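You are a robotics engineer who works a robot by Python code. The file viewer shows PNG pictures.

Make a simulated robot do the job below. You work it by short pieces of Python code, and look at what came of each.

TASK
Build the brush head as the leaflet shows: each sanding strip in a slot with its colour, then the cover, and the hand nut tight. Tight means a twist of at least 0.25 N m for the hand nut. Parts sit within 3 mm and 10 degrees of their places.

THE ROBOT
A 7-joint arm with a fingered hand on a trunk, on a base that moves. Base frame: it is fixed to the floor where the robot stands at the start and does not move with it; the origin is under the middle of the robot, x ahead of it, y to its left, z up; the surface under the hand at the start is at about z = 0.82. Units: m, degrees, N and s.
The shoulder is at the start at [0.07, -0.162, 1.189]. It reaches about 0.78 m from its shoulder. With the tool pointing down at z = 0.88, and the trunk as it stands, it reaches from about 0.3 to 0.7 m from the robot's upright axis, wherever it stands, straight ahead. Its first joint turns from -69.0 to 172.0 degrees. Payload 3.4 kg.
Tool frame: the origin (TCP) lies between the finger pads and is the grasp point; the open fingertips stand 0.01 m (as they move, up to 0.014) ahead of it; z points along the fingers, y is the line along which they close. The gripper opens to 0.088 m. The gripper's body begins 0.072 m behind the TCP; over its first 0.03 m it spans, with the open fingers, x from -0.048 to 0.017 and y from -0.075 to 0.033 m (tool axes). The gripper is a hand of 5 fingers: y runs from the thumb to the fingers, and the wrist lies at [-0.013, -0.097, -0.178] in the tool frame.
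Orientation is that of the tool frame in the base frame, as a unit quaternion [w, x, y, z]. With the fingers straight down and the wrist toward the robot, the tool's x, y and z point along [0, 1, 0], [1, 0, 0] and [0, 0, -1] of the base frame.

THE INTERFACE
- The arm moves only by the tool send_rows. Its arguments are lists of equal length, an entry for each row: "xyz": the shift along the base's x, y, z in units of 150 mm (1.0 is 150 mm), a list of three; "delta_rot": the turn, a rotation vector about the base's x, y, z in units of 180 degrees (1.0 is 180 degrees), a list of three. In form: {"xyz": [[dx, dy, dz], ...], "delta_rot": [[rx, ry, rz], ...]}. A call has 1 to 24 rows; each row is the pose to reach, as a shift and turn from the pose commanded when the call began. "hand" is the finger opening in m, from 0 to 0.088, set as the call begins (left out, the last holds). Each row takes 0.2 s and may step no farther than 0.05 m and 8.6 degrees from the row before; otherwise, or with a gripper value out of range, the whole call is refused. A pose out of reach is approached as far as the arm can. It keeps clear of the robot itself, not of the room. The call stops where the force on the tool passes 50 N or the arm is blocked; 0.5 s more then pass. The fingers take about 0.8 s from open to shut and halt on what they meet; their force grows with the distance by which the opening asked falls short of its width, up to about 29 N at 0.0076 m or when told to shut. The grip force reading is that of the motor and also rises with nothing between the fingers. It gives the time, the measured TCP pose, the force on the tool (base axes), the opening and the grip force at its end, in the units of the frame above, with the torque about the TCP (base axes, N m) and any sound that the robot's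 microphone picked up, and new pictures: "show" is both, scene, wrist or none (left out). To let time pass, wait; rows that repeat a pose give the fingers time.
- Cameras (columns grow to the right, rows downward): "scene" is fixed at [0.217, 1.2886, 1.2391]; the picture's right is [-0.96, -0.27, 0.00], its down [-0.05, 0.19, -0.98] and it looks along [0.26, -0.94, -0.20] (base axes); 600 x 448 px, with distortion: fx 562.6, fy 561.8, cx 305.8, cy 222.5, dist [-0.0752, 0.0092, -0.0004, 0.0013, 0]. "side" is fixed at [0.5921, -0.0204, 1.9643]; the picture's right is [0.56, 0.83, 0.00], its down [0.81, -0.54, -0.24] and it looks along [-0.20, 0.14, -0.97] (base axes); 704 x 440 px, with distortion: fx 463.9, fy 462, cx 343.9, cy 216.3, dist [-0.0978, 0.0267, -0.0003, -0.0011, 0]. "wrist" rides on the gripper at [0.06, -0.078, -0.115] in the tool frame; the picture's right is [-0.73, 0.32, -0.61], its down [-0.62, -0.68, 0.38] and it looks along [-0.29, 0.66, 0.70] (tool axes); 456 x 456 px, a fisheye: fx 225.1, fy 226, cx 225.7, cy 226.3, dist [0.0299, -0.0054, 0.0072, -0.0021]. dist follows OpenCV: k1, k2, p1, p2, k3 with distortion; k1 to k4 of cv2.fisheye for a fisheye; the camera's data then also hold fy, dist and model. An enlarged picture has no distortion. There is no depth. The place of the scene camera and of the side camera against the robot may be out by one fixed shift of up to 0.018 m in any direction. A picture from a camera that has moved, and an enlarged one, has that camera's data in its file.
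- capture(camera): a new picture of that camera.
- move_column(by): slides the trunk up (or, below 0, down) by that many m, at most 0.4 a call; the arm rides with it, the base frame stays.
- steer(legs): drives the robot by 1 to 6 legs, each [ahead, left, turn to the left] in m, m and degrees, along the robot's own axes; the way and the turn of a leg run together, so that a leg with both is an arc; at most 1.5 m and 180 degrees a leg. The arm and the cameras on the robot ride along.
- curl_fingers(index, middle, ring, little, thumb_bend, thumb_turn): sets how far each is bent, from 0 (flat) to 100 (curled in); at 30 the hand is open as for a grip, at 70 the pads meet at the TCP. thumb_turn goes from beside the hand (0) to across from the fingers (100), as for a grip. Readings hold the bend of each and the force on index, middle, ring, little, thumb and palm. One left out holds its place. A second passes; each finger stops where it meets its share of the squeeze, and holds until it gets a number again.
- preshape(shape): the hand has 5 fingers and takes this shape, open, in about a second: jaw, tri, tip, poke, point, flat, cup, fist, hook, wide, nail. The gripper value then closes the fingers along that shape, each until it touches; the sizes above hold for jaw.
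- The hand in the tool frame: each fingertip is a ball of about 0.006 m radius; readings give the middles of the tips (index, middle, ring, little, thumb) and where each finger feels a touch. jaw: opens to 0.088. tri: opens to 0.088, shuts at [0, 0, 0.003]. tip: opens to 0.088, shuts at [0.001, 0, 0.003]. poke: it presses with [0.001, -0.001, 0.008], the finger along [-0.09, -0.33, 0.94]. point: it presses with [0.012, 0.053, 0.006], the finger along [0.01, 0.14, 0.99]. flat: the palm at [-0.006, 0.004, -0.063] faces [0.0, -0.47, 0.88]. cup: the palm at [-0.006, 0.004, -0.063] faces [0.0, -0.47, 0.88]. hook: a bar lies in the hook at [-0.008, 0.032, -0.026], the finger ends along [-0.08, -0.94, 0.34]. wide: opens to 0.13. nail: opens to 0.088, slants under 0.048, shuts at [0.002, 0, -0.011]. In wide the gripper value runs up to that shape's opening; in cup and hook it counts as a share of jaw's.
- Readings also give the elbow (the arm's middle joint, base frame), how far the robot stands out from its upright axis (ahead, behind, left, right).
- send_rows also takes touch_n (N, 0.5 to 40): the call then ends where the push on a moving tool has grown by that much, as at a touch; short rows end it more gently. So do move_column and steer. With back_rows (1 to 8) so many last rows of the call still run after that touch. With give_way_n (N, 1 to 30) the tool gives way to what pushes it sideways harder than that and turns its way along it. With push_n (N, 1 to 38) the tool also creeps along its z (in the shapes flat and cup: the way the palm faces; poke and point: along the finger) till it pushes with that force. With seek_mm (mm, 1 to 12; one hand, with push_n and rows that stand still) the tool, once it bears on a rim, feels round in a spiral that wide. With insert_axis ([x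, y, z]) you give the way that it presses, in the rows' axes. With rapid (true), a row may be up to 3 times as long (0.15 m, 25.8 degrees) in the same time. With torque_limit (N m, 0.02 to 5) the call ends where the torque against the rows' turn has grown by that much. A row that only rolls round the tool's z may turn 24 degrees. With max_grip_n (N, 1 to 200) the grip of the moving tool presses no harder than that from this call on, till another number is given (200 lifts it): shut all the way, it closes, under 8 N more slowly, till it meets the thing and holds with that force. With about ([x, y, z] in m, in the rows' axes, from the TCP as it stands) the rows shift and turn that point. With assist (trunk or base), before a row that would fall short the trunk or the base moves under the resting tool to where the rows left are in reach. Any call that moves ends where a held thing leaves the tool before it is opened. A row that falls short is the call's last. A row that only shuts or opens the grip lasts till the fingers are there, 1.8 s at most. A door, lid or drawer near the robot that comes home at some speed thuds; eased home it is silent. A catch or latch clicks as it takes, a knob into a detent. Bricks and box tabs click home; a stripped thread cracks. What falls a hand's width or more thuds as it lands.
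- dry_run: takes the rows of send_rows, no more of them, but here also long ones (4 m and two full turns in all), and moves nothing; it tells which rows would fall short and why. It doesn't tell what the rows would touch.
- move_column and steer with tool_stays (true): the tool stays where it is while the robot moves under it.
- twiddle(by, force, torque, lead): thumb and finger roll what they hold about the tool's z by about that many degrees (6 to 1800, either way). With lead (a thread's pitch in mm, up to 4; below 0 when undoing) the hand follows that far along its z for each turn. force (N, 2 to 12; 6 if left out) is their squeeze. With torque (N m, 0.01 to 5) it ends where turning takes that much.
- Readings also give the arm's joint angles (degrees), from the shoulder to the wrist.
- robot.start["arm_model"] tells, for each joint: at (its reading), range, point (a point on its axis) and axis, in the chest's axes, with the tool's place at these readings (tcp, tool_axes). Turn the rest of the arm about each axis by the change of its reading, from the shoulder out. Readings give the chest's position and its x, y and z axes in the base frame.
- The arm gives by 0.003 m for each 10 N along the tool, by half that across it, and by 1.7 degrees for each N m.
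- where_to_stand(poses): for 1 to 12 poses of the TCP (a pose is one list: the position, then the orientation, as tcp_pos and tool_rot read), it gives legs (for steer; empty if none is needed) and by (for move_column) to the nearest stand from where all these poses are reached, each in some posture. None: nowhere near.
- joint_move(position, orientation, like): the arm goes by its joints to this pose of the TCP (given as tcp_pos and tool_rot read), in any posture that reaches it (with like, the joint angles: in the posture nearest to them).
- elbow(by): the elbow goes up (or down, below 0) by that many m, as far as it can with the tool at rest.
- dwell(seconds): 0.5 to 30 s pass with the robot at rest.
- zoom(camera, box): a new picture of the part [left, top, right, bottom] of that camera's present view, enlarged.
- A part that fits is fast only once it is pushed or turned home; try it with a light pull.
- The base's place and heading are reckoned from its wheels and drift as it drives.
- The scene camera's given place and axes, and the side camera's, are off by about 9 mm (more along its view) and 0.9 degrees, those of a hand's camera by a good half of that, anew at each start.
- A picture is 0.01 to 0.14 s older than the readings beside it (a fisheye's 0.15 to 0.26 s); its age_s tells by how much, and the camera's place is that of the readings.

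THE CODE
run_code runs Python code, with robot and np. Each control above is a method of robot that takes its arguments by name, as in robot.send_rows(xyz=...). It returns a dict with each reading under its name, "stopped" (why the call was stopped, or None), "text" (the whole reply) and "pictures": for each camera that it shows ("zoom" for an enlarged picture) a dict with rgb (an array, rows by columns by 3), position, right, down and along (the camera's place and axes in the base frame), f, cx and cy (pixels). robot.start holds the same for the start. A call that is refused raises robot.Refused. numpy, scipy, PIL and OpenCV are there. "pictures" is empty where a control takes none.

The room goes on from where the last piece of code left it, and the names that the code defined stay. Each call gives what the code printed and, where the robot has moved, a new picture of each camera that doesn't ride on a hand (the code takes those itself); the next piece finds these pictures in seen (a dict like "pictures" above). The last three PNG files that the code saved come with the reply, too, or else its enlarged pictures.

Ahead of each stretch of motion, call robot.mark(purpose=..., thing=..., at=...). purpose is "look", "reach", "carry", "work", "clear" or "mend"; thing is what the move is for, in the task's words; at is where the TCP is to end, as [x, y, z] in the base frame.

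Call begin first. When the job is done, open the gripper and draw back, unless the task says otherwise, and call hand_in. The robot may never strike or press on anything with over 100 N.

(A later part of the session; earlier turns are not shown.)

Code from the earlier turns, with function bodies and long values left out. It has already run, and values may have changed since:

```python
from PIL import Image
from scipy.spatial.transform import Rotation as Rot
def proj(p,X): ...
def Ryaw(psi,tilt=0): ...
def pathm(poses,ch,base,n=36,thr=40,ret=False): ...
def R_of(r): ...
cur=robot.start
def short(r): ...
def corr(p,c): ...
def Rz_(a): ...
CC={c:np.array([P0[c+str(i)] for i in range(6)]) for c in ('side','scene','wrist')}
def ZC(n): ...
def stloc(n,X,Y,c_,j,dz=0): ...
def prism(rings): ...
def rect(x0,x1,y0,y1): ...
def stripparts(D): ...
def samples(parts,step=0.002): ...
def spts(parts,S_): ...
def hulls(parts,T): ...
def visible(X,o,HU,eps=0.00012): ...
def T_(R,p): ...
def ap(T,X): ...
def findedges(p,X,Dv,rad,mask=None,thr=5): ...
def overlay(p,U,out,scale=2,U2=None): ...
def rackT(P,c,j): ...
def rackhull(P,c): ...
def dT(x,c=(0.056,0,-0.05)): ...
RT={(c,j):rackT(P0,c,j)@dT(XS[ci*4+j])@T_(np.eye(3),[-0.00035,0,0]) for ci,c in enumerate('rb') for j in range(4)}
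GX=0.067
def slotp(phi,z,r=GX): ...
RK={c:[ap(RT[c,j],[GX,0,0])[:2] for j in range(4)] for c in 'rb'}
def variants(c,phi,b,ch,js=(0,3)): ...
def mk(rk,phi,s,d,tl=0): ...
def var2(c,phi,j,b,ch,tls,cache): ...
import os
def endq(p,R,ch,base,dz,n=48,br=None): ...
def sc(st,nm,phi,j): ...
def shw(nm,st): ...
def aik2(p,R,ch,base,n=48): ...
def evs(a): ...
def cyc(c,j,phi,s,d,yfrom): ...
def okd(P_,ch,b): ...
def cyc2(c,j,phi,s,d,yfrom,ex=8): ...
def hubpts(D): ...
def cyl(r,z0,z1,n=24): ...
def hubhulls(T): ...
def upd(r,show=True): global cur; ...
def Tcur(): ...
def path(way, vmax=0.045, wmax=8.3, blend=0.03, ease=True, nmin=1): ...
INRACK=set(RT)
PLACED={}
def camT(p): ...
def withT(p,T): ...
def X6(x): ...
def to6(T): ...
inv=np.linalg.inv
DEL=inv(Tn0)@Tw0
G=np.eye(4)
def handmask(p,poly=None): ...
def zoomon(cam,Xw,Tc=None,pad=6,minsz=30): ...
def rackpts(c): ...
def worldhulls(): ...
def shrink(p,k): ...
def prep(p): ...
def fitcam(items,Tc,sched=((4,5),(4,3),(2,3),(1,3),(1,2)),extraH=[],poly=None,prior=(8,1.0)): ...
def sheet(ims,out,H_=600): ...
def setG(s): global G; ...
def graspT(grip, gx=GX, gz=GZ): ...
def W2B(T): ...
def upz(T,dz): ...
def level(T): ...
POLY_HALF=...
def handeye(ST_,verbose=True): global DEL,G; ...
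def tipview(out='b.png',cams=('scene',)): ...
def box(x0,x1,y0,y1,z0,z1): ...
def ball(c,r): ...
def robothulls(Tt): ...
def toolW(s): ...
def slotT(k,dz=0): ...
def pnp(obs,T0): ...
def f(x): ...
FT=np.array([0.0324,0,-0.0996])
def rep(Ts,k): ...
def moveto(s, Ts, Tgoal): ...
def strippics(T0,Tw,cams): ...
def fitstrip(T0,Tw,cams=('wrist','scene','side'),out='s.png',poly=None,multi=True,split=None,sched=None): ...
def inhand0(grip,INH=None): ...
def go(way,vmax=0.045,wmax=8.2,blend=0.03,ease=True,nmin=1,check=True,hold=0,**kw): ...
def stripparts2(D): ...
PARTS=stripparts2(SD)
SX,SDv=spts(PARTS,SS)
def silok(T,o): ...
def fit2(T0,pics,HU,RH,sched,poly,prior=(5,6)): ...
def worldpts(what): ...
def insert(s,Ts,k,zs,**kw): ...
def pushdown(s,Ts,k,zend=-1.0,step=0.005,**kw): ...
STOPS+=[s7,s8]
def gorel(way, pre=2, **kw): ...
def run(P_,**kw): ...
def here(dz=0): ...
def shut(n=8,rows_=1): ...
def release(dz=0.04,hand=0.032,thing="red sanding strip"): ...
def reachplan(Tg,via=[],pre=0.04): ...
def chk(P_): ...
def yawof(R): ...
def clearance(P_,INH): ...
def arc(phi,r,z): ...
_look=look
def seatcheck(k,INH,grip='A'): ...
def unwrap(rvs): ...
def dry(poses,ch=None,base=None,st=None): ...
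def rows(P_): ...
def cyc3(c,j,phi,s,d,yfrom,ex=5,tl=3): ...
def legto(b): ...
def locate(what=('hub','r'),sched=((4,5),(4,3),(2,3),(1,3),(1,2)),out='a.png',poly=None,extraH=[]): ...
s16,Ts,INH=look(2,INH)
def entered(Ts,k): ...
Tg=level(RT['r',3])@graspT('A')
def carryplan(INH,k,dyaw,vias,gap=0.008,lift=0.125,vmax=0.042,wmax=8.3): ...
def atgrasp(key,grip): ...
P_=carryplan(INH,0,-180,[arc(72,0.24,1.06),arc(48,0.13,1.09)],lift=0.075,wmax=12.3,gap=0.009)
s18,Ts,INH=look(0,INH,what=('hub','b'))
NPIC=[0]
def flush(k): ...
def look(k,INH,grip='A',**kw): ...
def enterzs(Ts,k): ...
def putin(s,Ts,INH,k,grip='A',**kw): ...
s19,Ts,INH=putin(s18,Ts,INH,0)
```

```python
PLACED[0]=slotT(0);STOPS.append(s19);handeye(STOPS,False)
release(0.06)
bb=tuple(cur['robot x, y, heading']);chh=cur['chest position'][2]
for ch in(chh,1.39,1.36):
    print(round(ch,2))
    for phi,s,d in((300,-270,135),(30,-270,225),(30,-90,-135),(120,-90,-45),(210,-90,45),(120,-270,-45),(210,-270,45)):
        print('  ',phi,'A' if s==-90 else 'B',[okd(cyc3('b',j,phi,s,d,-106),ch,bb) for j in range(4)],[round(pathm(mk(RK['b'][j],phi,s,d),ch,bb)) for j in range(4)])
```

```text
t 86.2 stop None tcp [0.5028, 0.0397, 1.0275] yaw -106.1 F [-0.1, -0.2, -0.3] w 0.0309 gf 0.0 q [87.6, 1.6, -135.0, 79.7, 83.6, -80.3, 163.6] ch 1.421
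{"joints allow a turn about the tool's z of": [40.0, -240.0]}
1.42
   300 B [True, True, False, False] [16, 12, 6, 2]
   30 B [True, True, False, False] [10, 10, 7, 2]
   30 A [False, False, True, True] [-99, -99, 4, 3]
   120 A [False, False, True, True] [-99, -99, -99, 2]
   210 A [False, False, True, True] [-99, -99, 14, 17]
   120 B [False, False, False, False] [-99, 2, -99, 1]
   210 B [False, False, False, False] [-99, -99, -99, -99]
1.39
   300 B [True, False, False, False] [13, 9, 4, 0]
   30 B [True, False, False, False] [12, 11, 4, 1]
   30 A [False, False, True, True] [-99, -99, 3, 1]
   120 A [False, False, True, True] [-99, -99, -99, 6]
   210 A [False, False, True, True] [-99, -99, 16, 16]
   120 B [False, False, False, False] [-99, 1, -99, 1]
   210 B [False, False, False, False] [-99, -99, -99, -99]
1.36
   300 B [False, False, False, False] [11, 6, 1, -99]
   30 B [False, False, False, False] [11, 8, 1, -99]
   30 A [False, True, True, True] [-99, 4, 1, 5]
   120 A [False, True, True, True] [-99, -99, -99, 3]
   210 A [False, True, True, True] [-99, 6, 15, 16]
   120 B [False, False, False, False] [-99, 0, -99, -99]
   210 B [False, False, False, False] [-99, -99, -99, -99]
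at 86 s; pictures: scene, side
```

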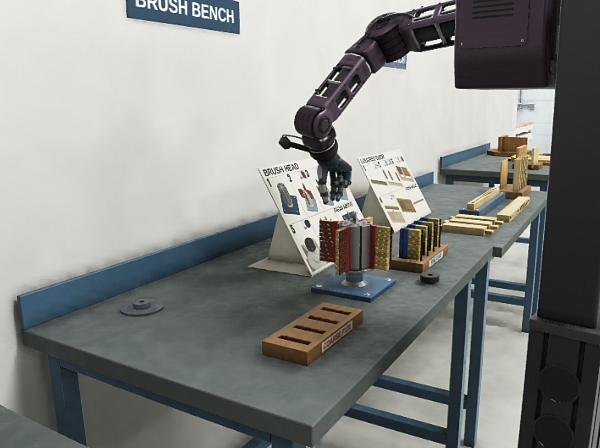

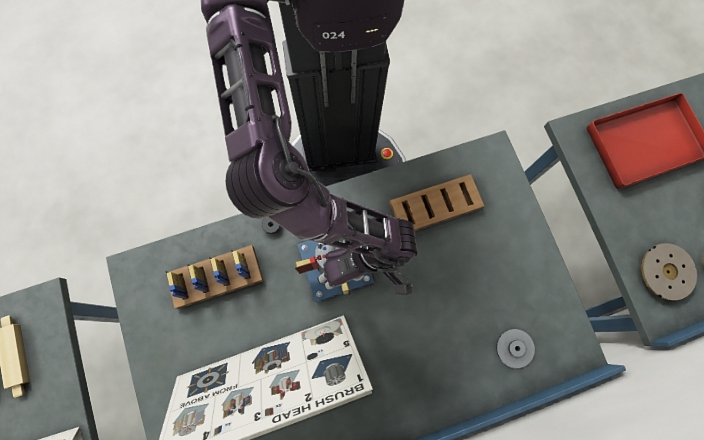

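```python
Tg=level(RT['b',0])@graspT('B')
robot.mark(purpose="reach",thing="blue sanding strip",at=W2B(Tg)[0].tolist())
P_=path([(np.array([0.43,-0.07,1.04]),R_of(cur)),W2B(upz(Tg,0.065)),W2B(upz(Tg,0.04))],0.045,8.2,0.025);run(chk(P_+[P_[-1]]))
s20=locate(('b',),sched=((8,6),(6,5),(4,4),(2,3),(1,3),(1,2)),poly=POLY_HALF,out='pre1.png');print(W2B(Tg)[0]);setG(s20);print(W2B(Tg)[0])
```

```text
t 89.0 stop None tcp [0.2781, -0.2824, 0.9537] yaw -104.8 F [-1.1, 0.8, -1.0] w 0.0309 gf 0.0 q [68.2, 59.0, -122.5, 81.8, 41.7, -60.0, 137.5] ch 1.4213
{"joints allow a turn about the tool's z of": [70.0, -80.0]}
n [1021] med 0.33 cam change [ 3.17 -1.15 -2.76 -0.17  0.03 -0.15]
[ 0.2797 -0.2801  0.9142]
[ 0.2805 -0.2803  0.9099]
at 89 s; pictures: scene, side, pre1.png
```

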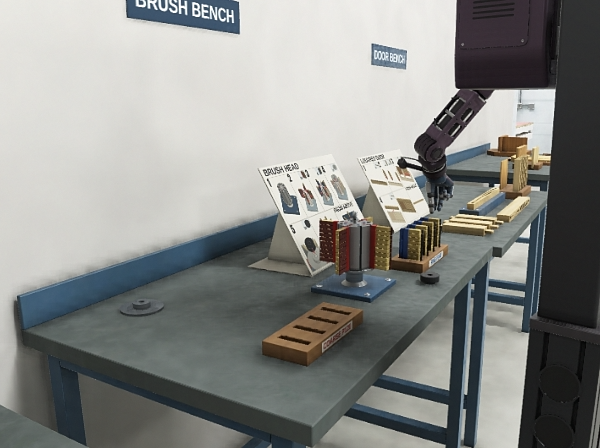

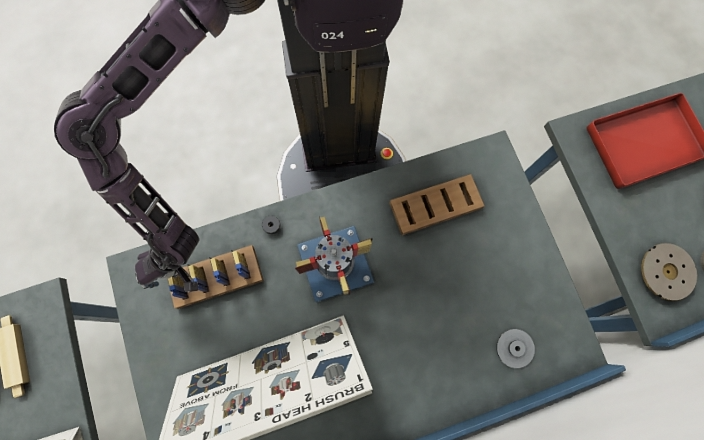

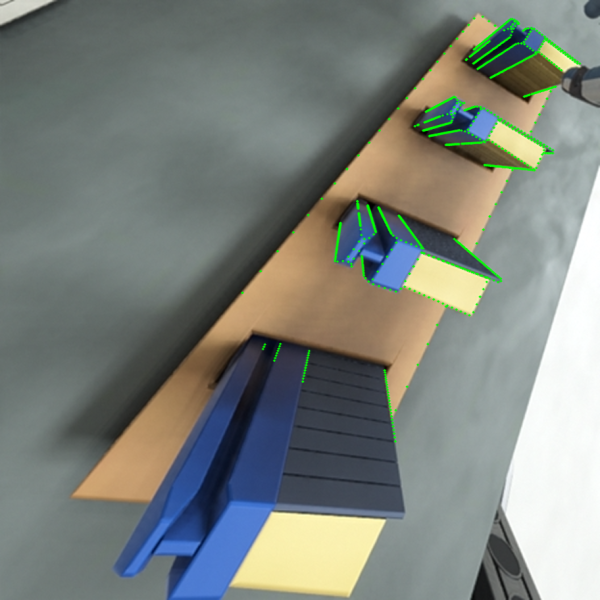

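```python
run(chk([W2B(upz(Tg,z)) for z in(0.034,0.02,0.007,0)]))
shut(8);INRACK.discard(('b',0))
s21,Ts,INH=atgrasp(('b',0),'B');os.rename('grasp.png','grasp1.png')
handeye(STOPS,False)
P_=carryplan(INH,7,135,[arc(265,0.2,1.085)],lift=0.125,wmax=11,gap=0.009);print(len(P_));print(clearance(P_,INH));chk(P_)
assert len(P_)<=24
robot.mark(purpose="carry",thing="blue sanding strip",at=W2B(slotT(7)@inv(INH))[0].tolist())
run(P_,rapid=True);print(cur['finger forces'],cur['fingertips'])
s22,Ts,INH=look(7,INH,'B',what=('hub',))
```

```text
t 90.2 stop None tcp [0.278, -0.2792, 0.9076] yaw -104.8 F [-0.8, -0.1, -0.5] w 0.0309 gf 0.1 q [60.8, 53.2, -121.2, 72.5, 40.3, -55.0, 140.9] ch 1.4196
{"joints allow a turn about the tool's z of": [60.0, -70.0]}
t 92.0 stop None tcp [0.2781, -0.2794, 0.9075] yaw -104.8 F [0.8, -0.9, -0.1] w 0.0047 gf 8.5 q [60.8, 53.2, -121.2, 72.4, 40.3, -55.0, 140.9] ch 1.4196
{'mean force': [-0.03, 0.04, 0.27], 'touch': [[0.0076, 0.002, 0.0041], [-0.0065, 0.0021, 0.0028], None, None, [0.0004, -0.0086, 0.0019]], "joints allow a turn about the tool's z of": [60.0, -70.0]}
[5.3, 3.3, 0.0, 0.0, 8.3, 0.0] [[0.0083, 0.0071, 0.0041], [-0.007, 0.0069, 0.0026], [-0.0206, -0.0056, -0.0499], [-0.0299, -0.0065, -0.0556], [0.0009, -0.0131, 0.0033]]
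strip [('wrist', 256, 0.3)] scores [194, 197, 192, 193, 197, 197, 191]
vs nominal [64.3 -4.2  5.6  3.9 -0.7  0. ]
21
[[275 275 275 266 234 203 173 145 119  95  72  47  28  26  26  26  15   9   8   8   8]
 [359 359 359 350 318 287 257 229 202 177 152 123  96  70  45  25  25  25  25  25  25]
 [ 43  43  42  40  34  41  49  57  68  84  94 101 114 133 156 181 177 175 174 174 174]]
t 96.3 stop None tcp [0.4798, -0.0018, 1.0685] yaw 29.6 F [-0.5, 0.0, -0.2] w 0.0047 gf 7.9 q [89.6, 44.7, -124.5, 101.9, 75.0, -23.3, 10.6] ch 1.4208
{'mean force': [0.22, 0.12, -0.25], 'touch': [[0.0071, 0.003, 0.0045], [-0.0068, 0.0023, 0.004], None, None, [0.0004, -0.0091, 0.0033]], "joints allow a turn about the tool's z of": [0.0, 0.0]}
[5.5, 3.1, 0.1, 0.0, 8.6, 0.0] [[0.0067, 0.0061, 0.0039], [-0.0076, 0.0078, 0.0039], [-0.0208, -0.003, -0.0549], [-0.0308, -0.0045, -0.0597], [0.0009, -0.0131, 0.0033]]
n [255] med 0.13 cam change [-0.86  1.1   0.78  0.03  0.03 -0.07]
strip [('wrist', 325, 0.25), ('scene', 361, 0.3)] scores [597, 597, 597, 596, 599, 598, 597]
  only ['wrist']  rot [-2.87 -0.31  2.35] foot tip err [ 2.18 -3.03  9.03] top err [  1.53   1.95 108.5 ]
  only ['scene']  rot [-2.81 -0.3   2.22] foot tip err [ 3.28 -3.77  9.62] top err [  2.68   1.1  109.1 ]
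  rot [-2.8  -0.34  2.4 ] foot tip err [ 2.04 -3.33  9.81] top err [  1.35   1.52 109.29]
  in hand moved [-0.08 -5.58 -0.34 -2.77  0.01  2.63] vs nominal [64.1 -3.3  5.1  1.2 -0.8  2.6]
at 96 s; pictures: scene, side, grasp1.png, look3.png
```

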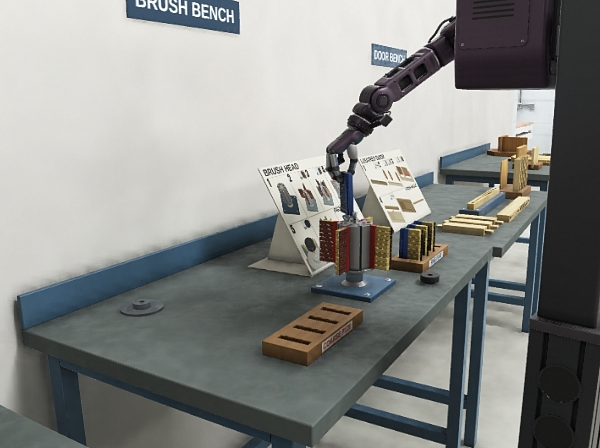

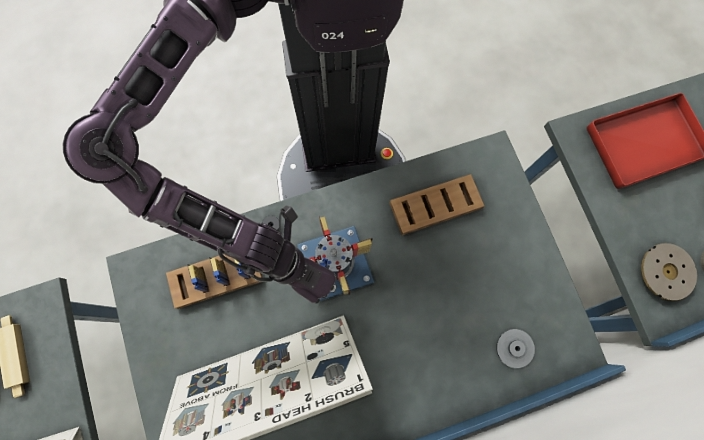

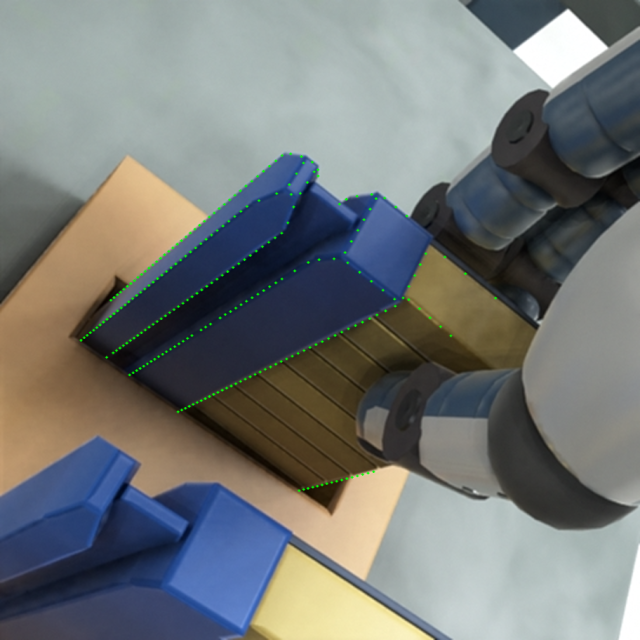

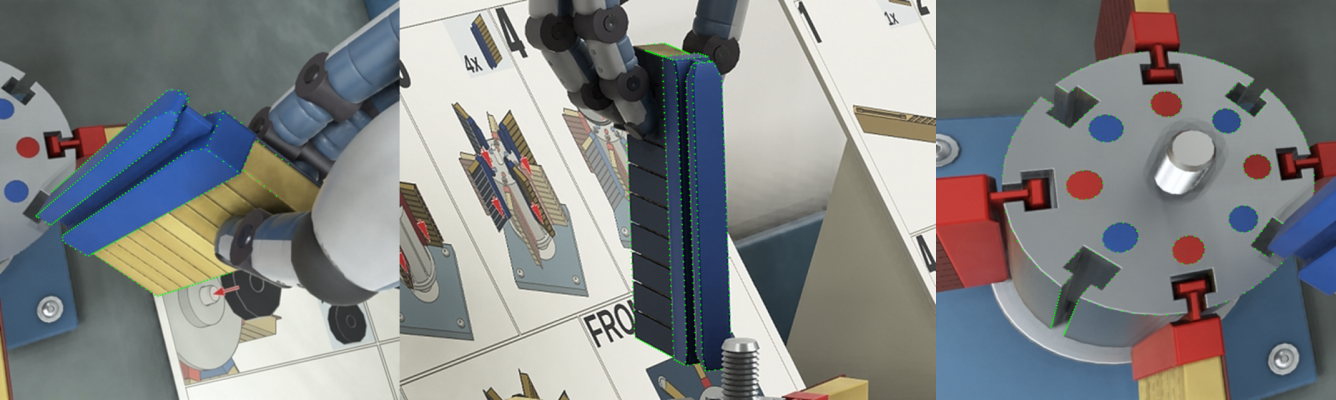

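```python
STOPS.append(s22)
def enterzs(Ts,k):
    h=ap(inv(slotT(k))@Ts,FT)[2]*1000+99.5
    return [h-1.5,(h+102)/2,102.5,100,97,93,87]
s23,Ts,INH=putin(s22,Ts,INH,7,'B')
```

```text
t 98.2 stop None tcp [0.477, -0.0009, 1.0472] yaw 27.2 F [-0.2, 0.3, -0.6] w 0.0047 gf 7.9 q [83.6, 46.5, -121.7, 101.3, 64.9, -20.3, 18.0] ch 1.4208
{'touch': [[0.0069, 0.0025, 0.0041], [-0.0071, 0.0029, 0.004], None, None, [0.0003, -0.0086, 0.0019]], "joints allow a turn about the tool's z of": [170.0, 0.0]}
n [247] med 0.14 cam change [ 0.46  0.24 -0.33 -0.03  0.03 -0.06]
strip [('wrist', 314, 0.27), ('scene', 308, 0.22), ('side', 58, 0.56)] scores [586, 585, 180, 586, 586, 586, 587]
  only ['wrist']  rot [ 0.99  0.21 -0.55] foot tip err [ -0.35   0.12 -12.48] top err [ 0.01 -1.6  87.11]
  only ['scene', 'side']  rot [ 0.87  0.16 -0.57] foot tip err [ -0.38  -0.01 -12.19] top err [-0.1  -1.53 87.4 ]
  rot [ 0.93  0.22 -0.54] foot tip err [ -0.39   0.02 -12.21] top err [-0.02 -1.6  87.37]
  in hand moved [-0.09  1.68 -0.16  0.86  0.18 -0.4 ] vs nominal [64.3 -3.3  4.8  2.  -0.6  2.2]
entered True
t 102.8 stop stopped in row 18: the force on the tool changed by as much as was asked; the commanded pose now lies on the row's line, as far along as the tool got tcp [0.4778, 0.0002, 0.9578] yaw 27.2 F [0.0, -1.0, 1.2] w 0.0044 gf 8.5 q [70.8, 39.4, -121.0, 85.9, 61.6, -11.3, 16.4] ch 1.4208
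{'touch': [[0.0072, 0.0022, 0.004], [-0.0068, 0.0036, 0.0041], None, None, [-0.0003, -0.009, 0.0036]], "joints allow a turn about the tool's z of": [80.0, 0.0], 'stopped in row 18': "the force on the tool changed by as much as was asked; the commanded pose now lies on the row's line, as far along as the tool got"}
at 103 s; pictures: scene, side, look4.png, flush5.png
```

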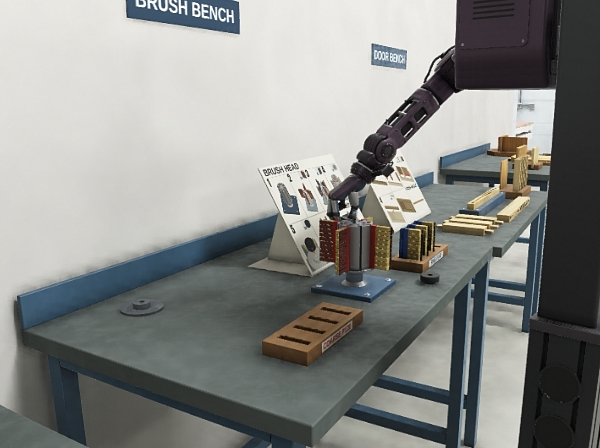

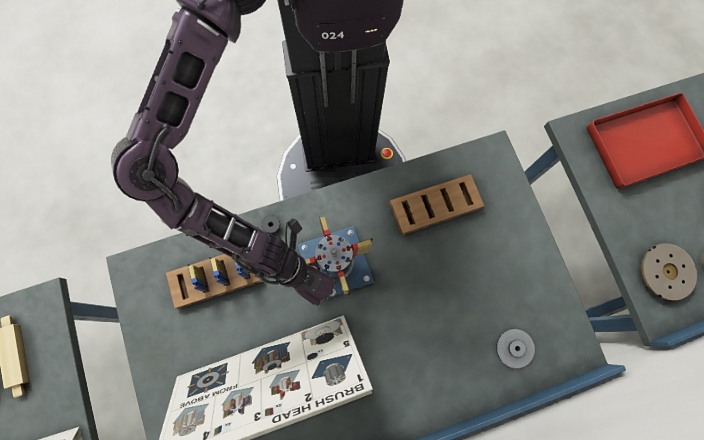

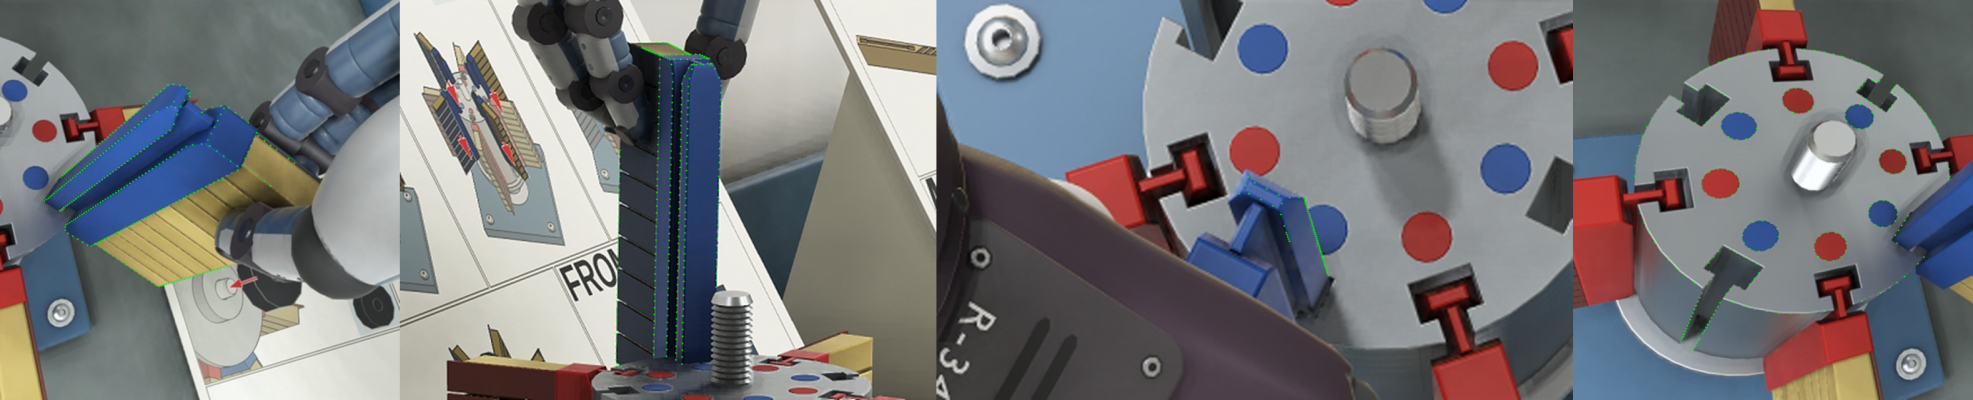

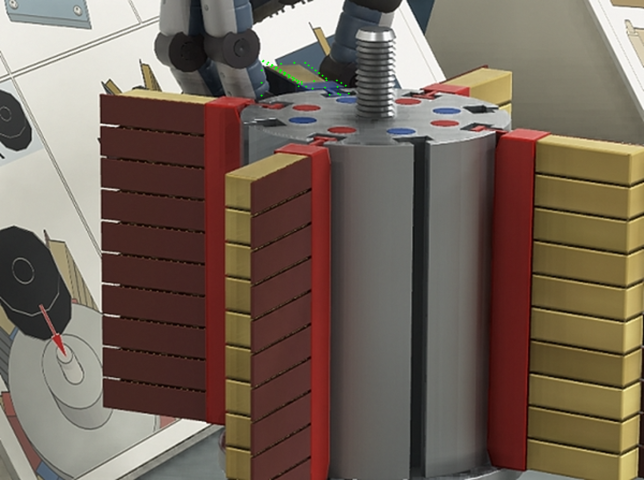

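```python
PLACED[7]=slotT(7);STOPS.append(s23);handeye(STOPS,False)
release(0.055,hand=0.028,thing="blue sanding strip")
chh=cur['chest position'][2]
for ch in(chh,1.37,1.35,1.33):
    print(round(ch,2),[(phi,'A' if s==-90 else 'B',[int(okd(cyc3('b',j,phi,s,d,27),ch,bb)) for j in (1,2,3)]) for phi,s,d in((30,-270,225),(30,-90,-135),(120,-90,-45),(210,-90,45))])
```

```text
t 105.1 stop None tcp [0.4793, -0.0006, 1.0129] yaw 27.2 F [-0.8, 0.9, 0.3] w 0.0268 gf 0.1 q [77.5, 44.3, -119.6, 96.0, 62.5, -18.1, 17.4] ch 1.4208
{"joints allow a turn about the tool's z of": [70.0, 0.0]}
1.42 [(30, 'B', [1, 0, 0]), (30, 'A', [0, 1, 1]), (120, 'A', [0, 1, 1]), (210, 'A', [0, 1, 1])]
1.37 [(30, 'B', [0, 0, 0]), (30, 'A', [1, 1, 1]), (120, 'A', [1, 1, 1]), (210, 'A', [1, 1, 1])]
1.35 [(30, 'B', [0, 0, 0]), (30, 'A', [1, 1, 1]), (120, 'A', [1, 1, 1]), (210, 'A', [1, 1, 1])]
1.33 [(30, 'B', [0, 0, 0]), (30, 'A', [0, 1, 1]), (120, 'A', [0, 1, 1]), (210, 'A', [0, 1, 1])]
at 105 s; pictures: scene, side
```

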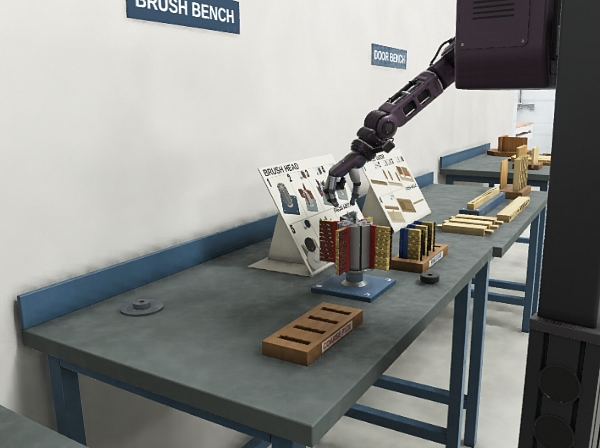

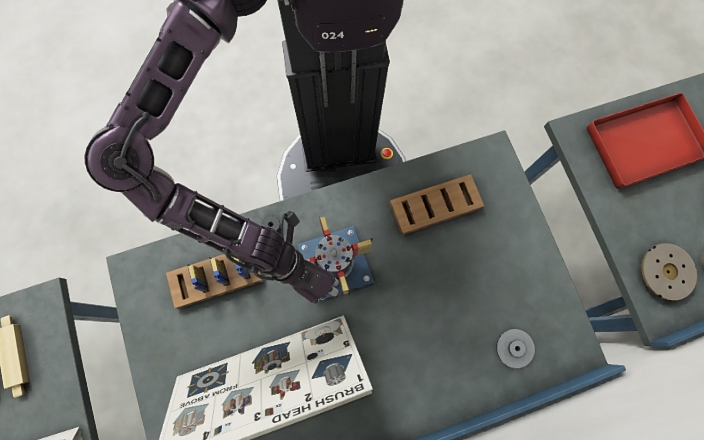

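```python
Tg=level(RT['b',1])@graspT('A')
robot.mark(purpose="reach",thing="blue sanding strip",at=W2B(Tg)[0].tolist())
P_=path([(np.array([0.44,-0.05,1.025]),Ryaw(38)),W2B(upz(Tg,0.10))],0.045,8.2,0.03);run(chk(P_),hand=0.033)
upd(robot.move_column(by=-0.06))
s24=locate(('b','hub'),sched=((8,6),(6,5),(4,4),(2,3),(1,3),(1,2)),poly=POLY_HALF,out='pre2.png');print(W2B(Tg)[0]);setG(s24);print(W2B(Tg)[0])
```

```text
t 107.5 stop None tcp [0.2919, -0.2283, 1.0144] yaw 75.2 F [-0.3, 0.1, 0.4] w 0.03 gf 0.0 q [61.2, 60.5, -97.0, 50.3, 135.3, -75.8, -127.4] ch 1.422
{"joints allow a turn about the tool's z of": [70.0, -10.0]}
t 108.8 stop None tcp [0.2911, -0.2281, 0.9546] yaw 75.2 F [-0.2, -0.3, -0.6] w 0.03 gf 0.0 q [63.1, 60.8, -100.0, 51.0, 136.8, -75.1, -127.4] ch 1.3597
n [493, 235] med 0.31 cam change [-0.85 -1.34 -0.81  0.03  0.03 -0.02]
[ 0.2933 -0.2298  0.9134]
[ 0.2949 -0.2304  0.9128]
at 109 s; pictures: scene, side, pre2.png
```

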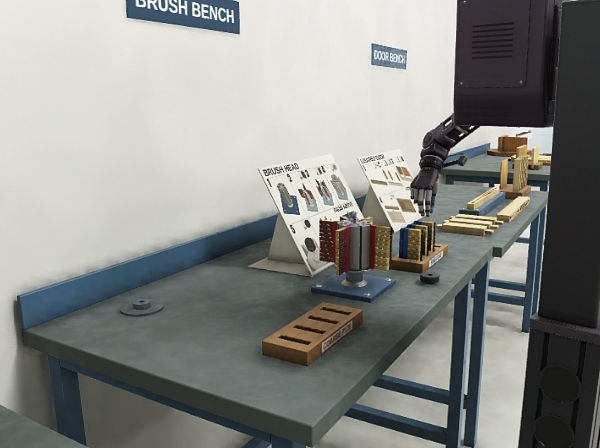

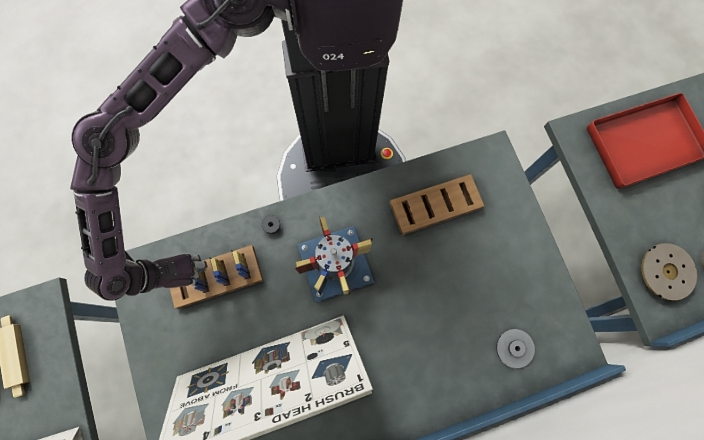

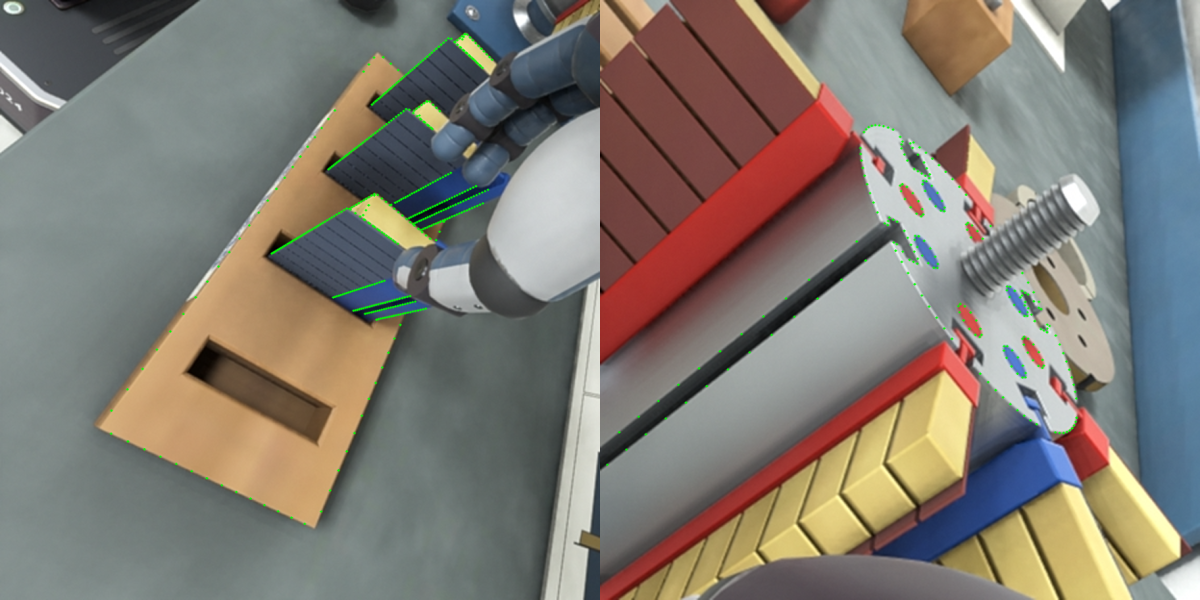

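```python
def settle(I,grip):
    x=to6(graspT(grip)@I@T_(np.eye(3),[GX,0,-0.012]));x[3]=0.35*x[3]+0.6;x[5]=0.5*x[5]+0.8
    return inv(graspT(grip))@X6(x)@T_(np.eye(3),[-GX,0,0.012])
def pick_carry(key,grip,k,dyaw,vias,lift=0.125,wmax=8.3,what=('hub',)):
    shut(8);INRACK.discard(key)
    s,Ts,I=atgrasp(key,grip);os.remove('grasp.png');I=settle(I,grip);handeye(STOPS,False)
    P_=carryplan(I,k,dyaw,[arc(*v) for v in vias],lift=lift,wmax=wmax,gap=0.009);cl=clearance(P_,I);print(len(P_),cl[:,:-4].min(1));chk(P_)
    assert len(P_)<=24 and cl[:,:-5].min()>=14
    robot.mark(purpose="carry",thing="blue sanding strip",at=W2B(slotT(k)@inv(I))[0].tolist())
    run(P_,**({'rapid':True} if wmax>8.5 else {}));print(cur['finger forces'],cur['fingertips'])
    return look(k,I,grip,what=what)
run(chk([W2B(upz(Tg,z)) for z in(0.034,0.02,0.007,0)]))
s25,Ts,INH=pick_carry(('b',1),'A',5,45,[(228,0.16,1.088)])
```

```text
t 109.9 stop None tcp [0.2943, -0.2313, 0.9123] yaw 74.9 F [-0.1, 0.4, -0.8] w 0.03 gf 0.0 q [56.1, 52.2, -97.1, 34.8, 139.5, -77.6, -135.4] ch 1.3597
{"joints allow a turn about the tool's z of": [100.0, 0.0]}
t 111.3 stop None tcp [0.2941, -0.2316, 0.9124] yaw 74.9 F [-0.1, -0.7, 0.3] w 0.0069 gf 7.7 q [56.2, 52.3, -97.2, 35.1, 139.4, -77.4, -135.3] ch 1.3597
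{'mean force': [0.05, 0.07, 0.12], 'touch': [[0.0071, 0.0041, 0.0036], [-0.0068, 0.004, 0.0039], None, None, [-0.0001, -0.0075, 0.0024]], "joints allow a turn about the tool's z of": [100.0, 0.0]}
[2.2, 1.5, 0.1, 0.1, 3.6, 0.0] [[0.0063, 0.0079, 0.0045], [-0.0074, 0.0082, 0.0039], [-0.0205, -0.0054, -0.0472], [-0.0299, -0.0072, -0.0519], [0.0, -0.0132, 0.0029]]
strip [('wrist', 156, 0.28)] scores [126, 109, 92, 92, 126, 92, 125]
vs nominal [69.3  2.2 -1.  -1.4 -0.6  0.5]
16 [15 25 34]
t 114.7 stop None tcp [0.384, 0.0283, 1.0734] yaw 119.0 F [0.9, 0.6, -0.4] w 0.0053 gf 7.7 q [90.0, 45.7, -111.4, 101.6, 125.1, -71.3, -101.3] ch 1.3578
{'mean force': [-0.18, 0.05, -0.48], 'touch': [[0.0063, 0.004, 0.0037], [-0.0074, 0.0053, 0.0028], None, None, [-0.0002, -0.0068, 0.0032]], "joints allow a turn about the tool's z of": [70.0, -120.0]}
[5.9, 3.0, 0.0, 0.0, 9.0, 0.0] [[0.0063, 0.0079, 0.0045], [-0.0076, 0.0095, 0.003], [-0.0207, -0.0043, -0.0549], [-0.0309, -0.0051, -0.0583], [-0.0003, -0.0111, 0.0027]]
n [177] med 0.11 cam change [-0.36 -0.56  0.91 -0.07 -0.03  0.02]
strip [('wrist', 208, 0.61), ('scene', 352, 0.49)] scores [411, 409, 410, 411, 418, 411, 411]
  only ['wrist']  rot [-1.    0.59  0.58] foot tip err [-4.02 -3.18 10.76] top err [ -3.    -1.43 110.34]
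  only ['scene']  rot [-1.32  0.67  0.76] foot tip err [-3.05 -2.48 10.45] top err [ -1.9   -0.18 110.02]
  rot [-0.16  0.05  1.26] foot tip err [-2.75 -2.03 10.55] top err [ -2.68  -1.76 110.15]
  in hand moved [ 0.46 -1.26  0.91 -0.01 -0.11  1.28] vs nominal [69.5  1.5 -0.1  0.1 -0.8  2.3]
at 115 s; pictures: scene, side, look6.png
```

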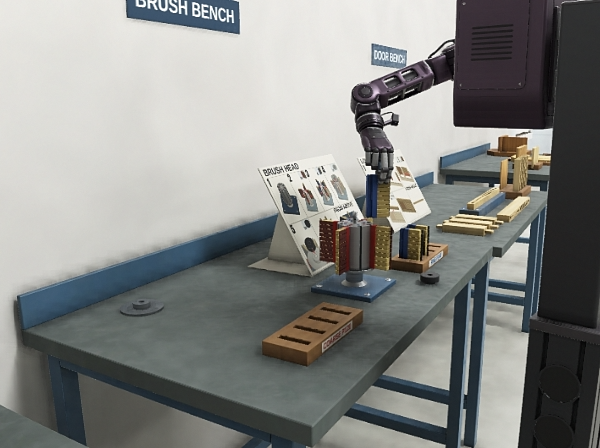

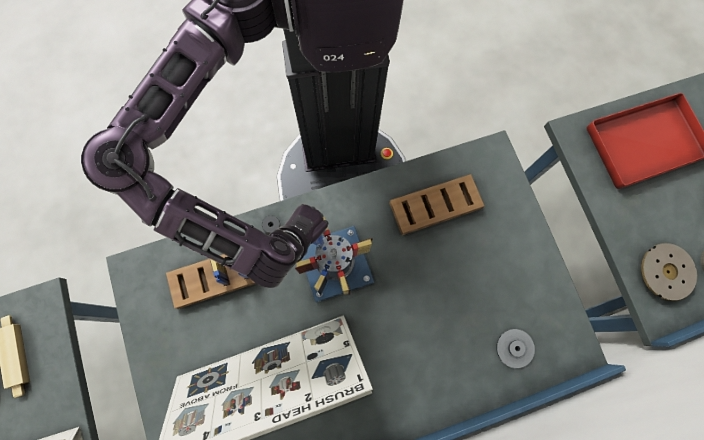

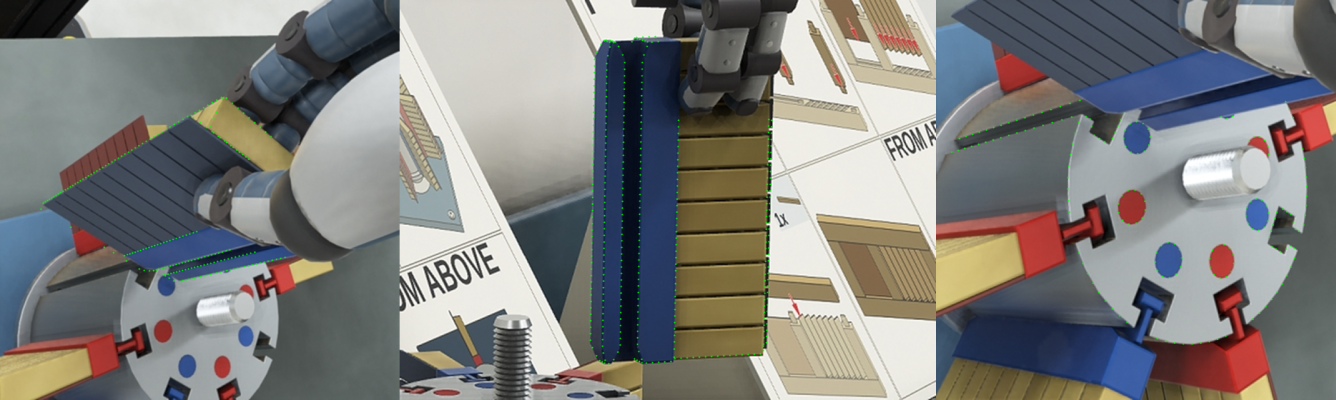

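```python
E=T_(Rot.from_rotvec(np.radians([-0.8,0.45,0.9])).as_matrix(),[0,0,0]);E[:3,3]=np.array([32.4-3.2,-2.5,10.55])/1000-E[:3,:3]@FT
Ts=slotT(5)@E;rep(Ts,5);INH=inv(toolW(s25))@Ts;STOPS.append(s25)
s26,Ts,INH=putin(s25,Ts,INH,5)
```

```text
rot [-0.8   0.45  0.9 ] foot tip err [-3.2  -2.5  10.55] top err [ -2.43  -1.1  110.14]
t 116.7 stop None tcp [0.3816, 0.0254, 1.0506] yaw 118.2 F [0.5, 0.9, -0.6] w 0.0054 gf 7.9 q [87.2, 45.4, -112.0, 100.5, 122.5, -69.1, -101.6] ch 1.3578
{'touch': [[0.0067, 0.0039, 0.0041], [-0.0076, 0.005, 0.0035], None, None, [0.0004, -0.0069, 0.0022]], "joints allow a turn about the tool's z of": [60.0, -130.0]}
n [149] med 0.11 cam change [ 0.26  0.27 -0.92 -0.09  0.03  0.01]
strip [('wrist', 211, 0.38), ('scene', 301, 0.42)] scores [419, 418, 419, 419, 419, 419, 418]
  only ['wrist']  rot [-0.12  0.33 -0.25] foot tip err [ -0.48   0.19 -13.24] top err [ 0.09  0.39 86.35]
  only ['scene']  rot [-1.17  0.56  0.22] foot tip err [  0.43   1.35 -13.28] top err [ 1.39  3.38 86.29]
  rot [-0.2   0.24  0.09] foot tip err [ -0.13   0.2  -12.77] top err [ 0.29  0.54 86.82]
  in hand moved [-0.78 -1.19  0.04 -0.35  0.1  -0.02] vs nominal [69.2  1.3 -0.3 -0.9 -0.3  1.9]
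entered True
t 121.1 stop stopped in row 18: the force on the tool changed by as much as was asked; the commanded pose now lies on the row's line, as far along as the tool got tcp [0.3839, 0.0252, 0.963] yaw 118.0 F [1.9, 0.2, -1.6] w 0.0038 gf 7.9 q [75.9, 40.6, -113.1, 89.8, 118.9, -63.4, -109.1] ch 1.3586
{'touch': [[0.0074, 0.0047, 0.0027], [-0.0072, 0.0054, 0.005], None, None, [0.0011, -0.0083, 0.0035]], "joints allow a turn about the tool's z of": [60.0, -140.0], 'stopped in row 18': "the force on the tool changed by as much as was asked; the commanded pose now lies on the row's line, as far along as the tool got"}
at 121 s; pictures: scene, side, look7.png, flush8.png
```

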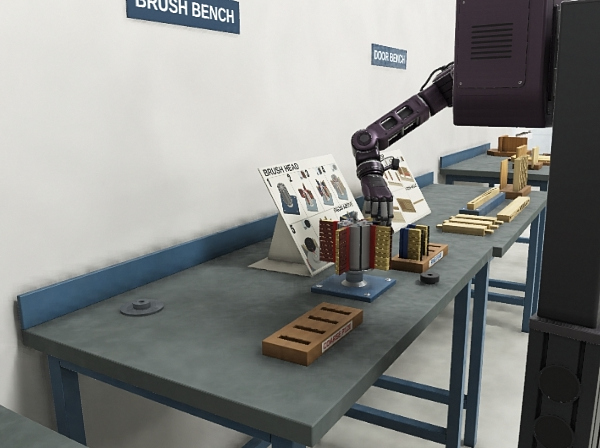

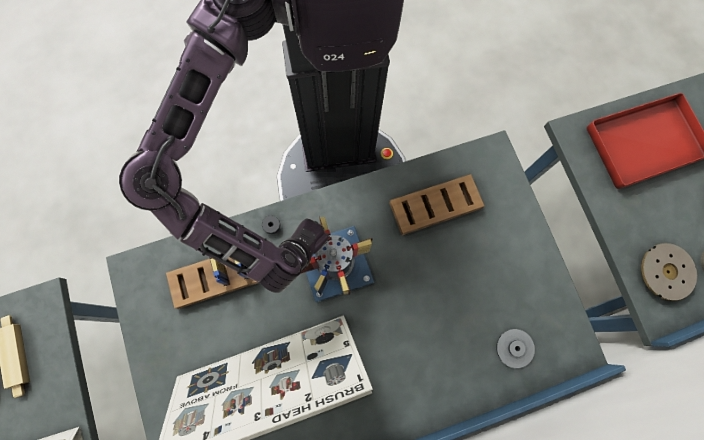

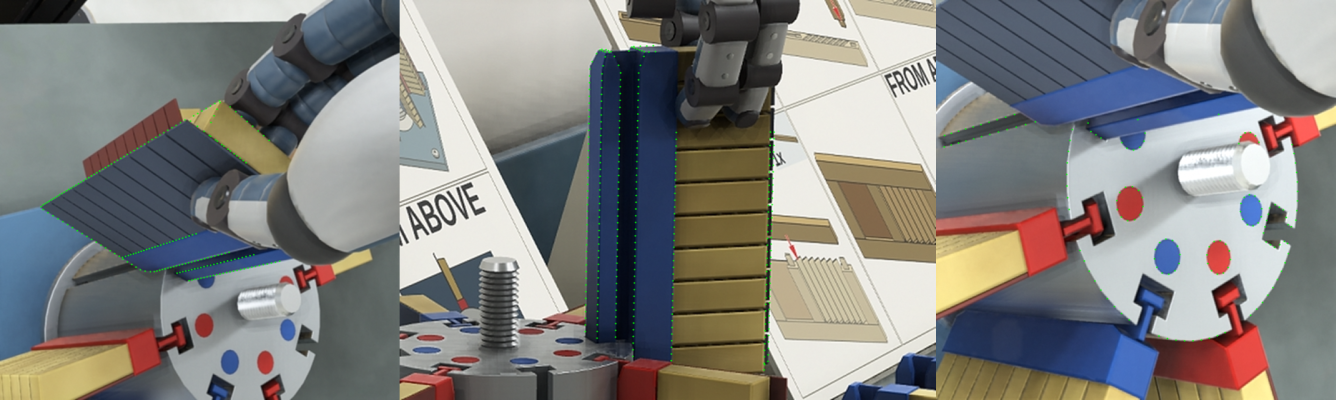

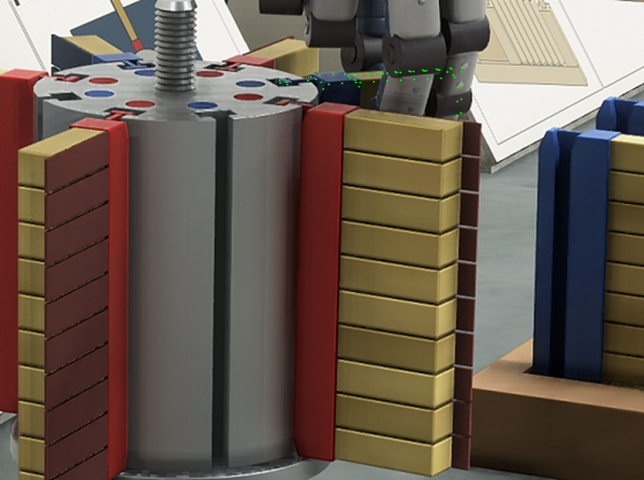

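```python
PLACED[5]=slotT(5);STOPS.append(s26)
release(0.045,hand=0.028,thing="blue sanding strip")
setG(s24);Tg=level(RT['b',2])@graspT('A')
robot.mark(purpose="reach",thing="blue sanding strip",at=W2B(Tg)[0].tolist())
P_=reachplan(Tg,[(np.array(cur['tcp_pos'])+[-0.025,-0.06,0.008],Rz_(-12)@R_of(cur))]);run(chk(P_),hand=0.033)
s27,Ts,INH=pick_carry(('b',2),'A',3,-45,[(225,0.15,1.09),(170,0.085,1.095)])
```

```text
t 123.5 stop None tcp [0.3821, 0.0246, 1.0093] yaw 118.0 F [0.2, 0.1, 0.5] w 0.0274 gf 0.1 q [80.7, 43.5, -111.2, 95.8, 119.5, -67.2, -104.3] ch 1.3593
{"joints allow a turn about the tool's z of": [60.0, -130.0]}
t 126.3 stop None tcp [0.3089, -0.1817, 0.9126] yaw 74.9 F [0.2, -0.1, 0.5] w 0.031 gf 0.1 q [62.3, 58.1, -107.4, 58.7, 141.1, -62.8, -125.3] ch 1.3597
{"joints allow a turn about the tool's z of": [100.0, -80.0]}
t 127.6 stop None tcp [0.3088, -0.182, 0.9129] yaw 74.9 F [0.4, -0.5, 0.1] w 0.0051 gf 7.5 q [62.4, 58.2, -107.4, 58.7, 141.0, -62.8, -125.3] ch 1.3597
{'mean force': [0.24, -0.01, 0.29], 'touch': [[0.0078, 0.0045, 0.0039], [-0.0075, 0.0036, 0.0045], None, None, [-0.0001, -0.0086, 0.0029]], "joints allow a turn about the tool's z of": [100.0, -80.0]}
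[1.8, 3.6, 0.0, 0.1, 5.4, 0.0] [[0.0069, 0.0079, 0.0042], [-0.007, 0.007, 0.004], [-0.0207, -0.0062, -0.0476], [-0.0304, -0.0073, -0.052], [-0.0002, -0.0119, 0.0028]]
strip [('wrist', 160, 0.24)] scores [130, 131, 101, 130, 129, 129, 131]
vs nominal [70.1  2.7 -0.3 -1.3 -0.3  1.1]
17 [15 25 40]
t 131.4 stop None tcp [0.4097, 0.1163, 1.0731] yaw 28.8 F [-0.2, 0.2, -0.4] w 0.0044 gf 8.4 q [78.2, 49.5, -103.8, 136.1, 41.1, -51.8, 47.0] ch 1.358
{'mean force': [-0.03, -0.22, -0.95], 'touch': [[0.0084, 0.0048, 0.0029], [-0.0076, 0.0031, 0.0039], None, None, [0.0, -0.0083, 0.0036]], "joints allow a turn about the tool's z of": [30.0, -30.0]}
[3.6, 5.5, 0.0, 0.0, 9.1, 0.0] [[0.0079, 0.0095, 0.0024], [-0.0084, 0.0069, 0.0033], [-0.0212, -0.0036, -0.0552], [-0.0308, -0.0054, -0.0597], [-0.0002, -0.0119, 0.0028]]
n [141] med 0.15 cam change [-0.47  0.05 -1.53  0.03  0.05  0.02]
strip [('wrist', 239, 0.35), ('scene', 361, 0.39), ('side', 28, 0.92)] scores [309, 278, 516, 516, 239, 412, 279]
  only ['wrist']  rot [-1.53 -0.55 -6.23] foot tip err [ 1.82 -0.74  8.78] top err [  1.02   1.96 108.34]
  only ['scene', 'side']  rot [-1.52  0.1  -5.99] foot tip err [ 1.66 -0.64  9.25] top err [  1.97   1.98 108.82]
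  rot [-1.63 -0.44 -5.97] foot tip err [ 1.87 -0.73  9.04] top err [  1.25   2.14 108.6 ]
  in hand moved [-0.08 -0.01 -0.89 -1.53 -0.35 -6.17] vs nominal [69.4  1.4 -0.9 -1.4 -0.7 -4.8]
at 131 s; pictures: scene, side, look9.png
```

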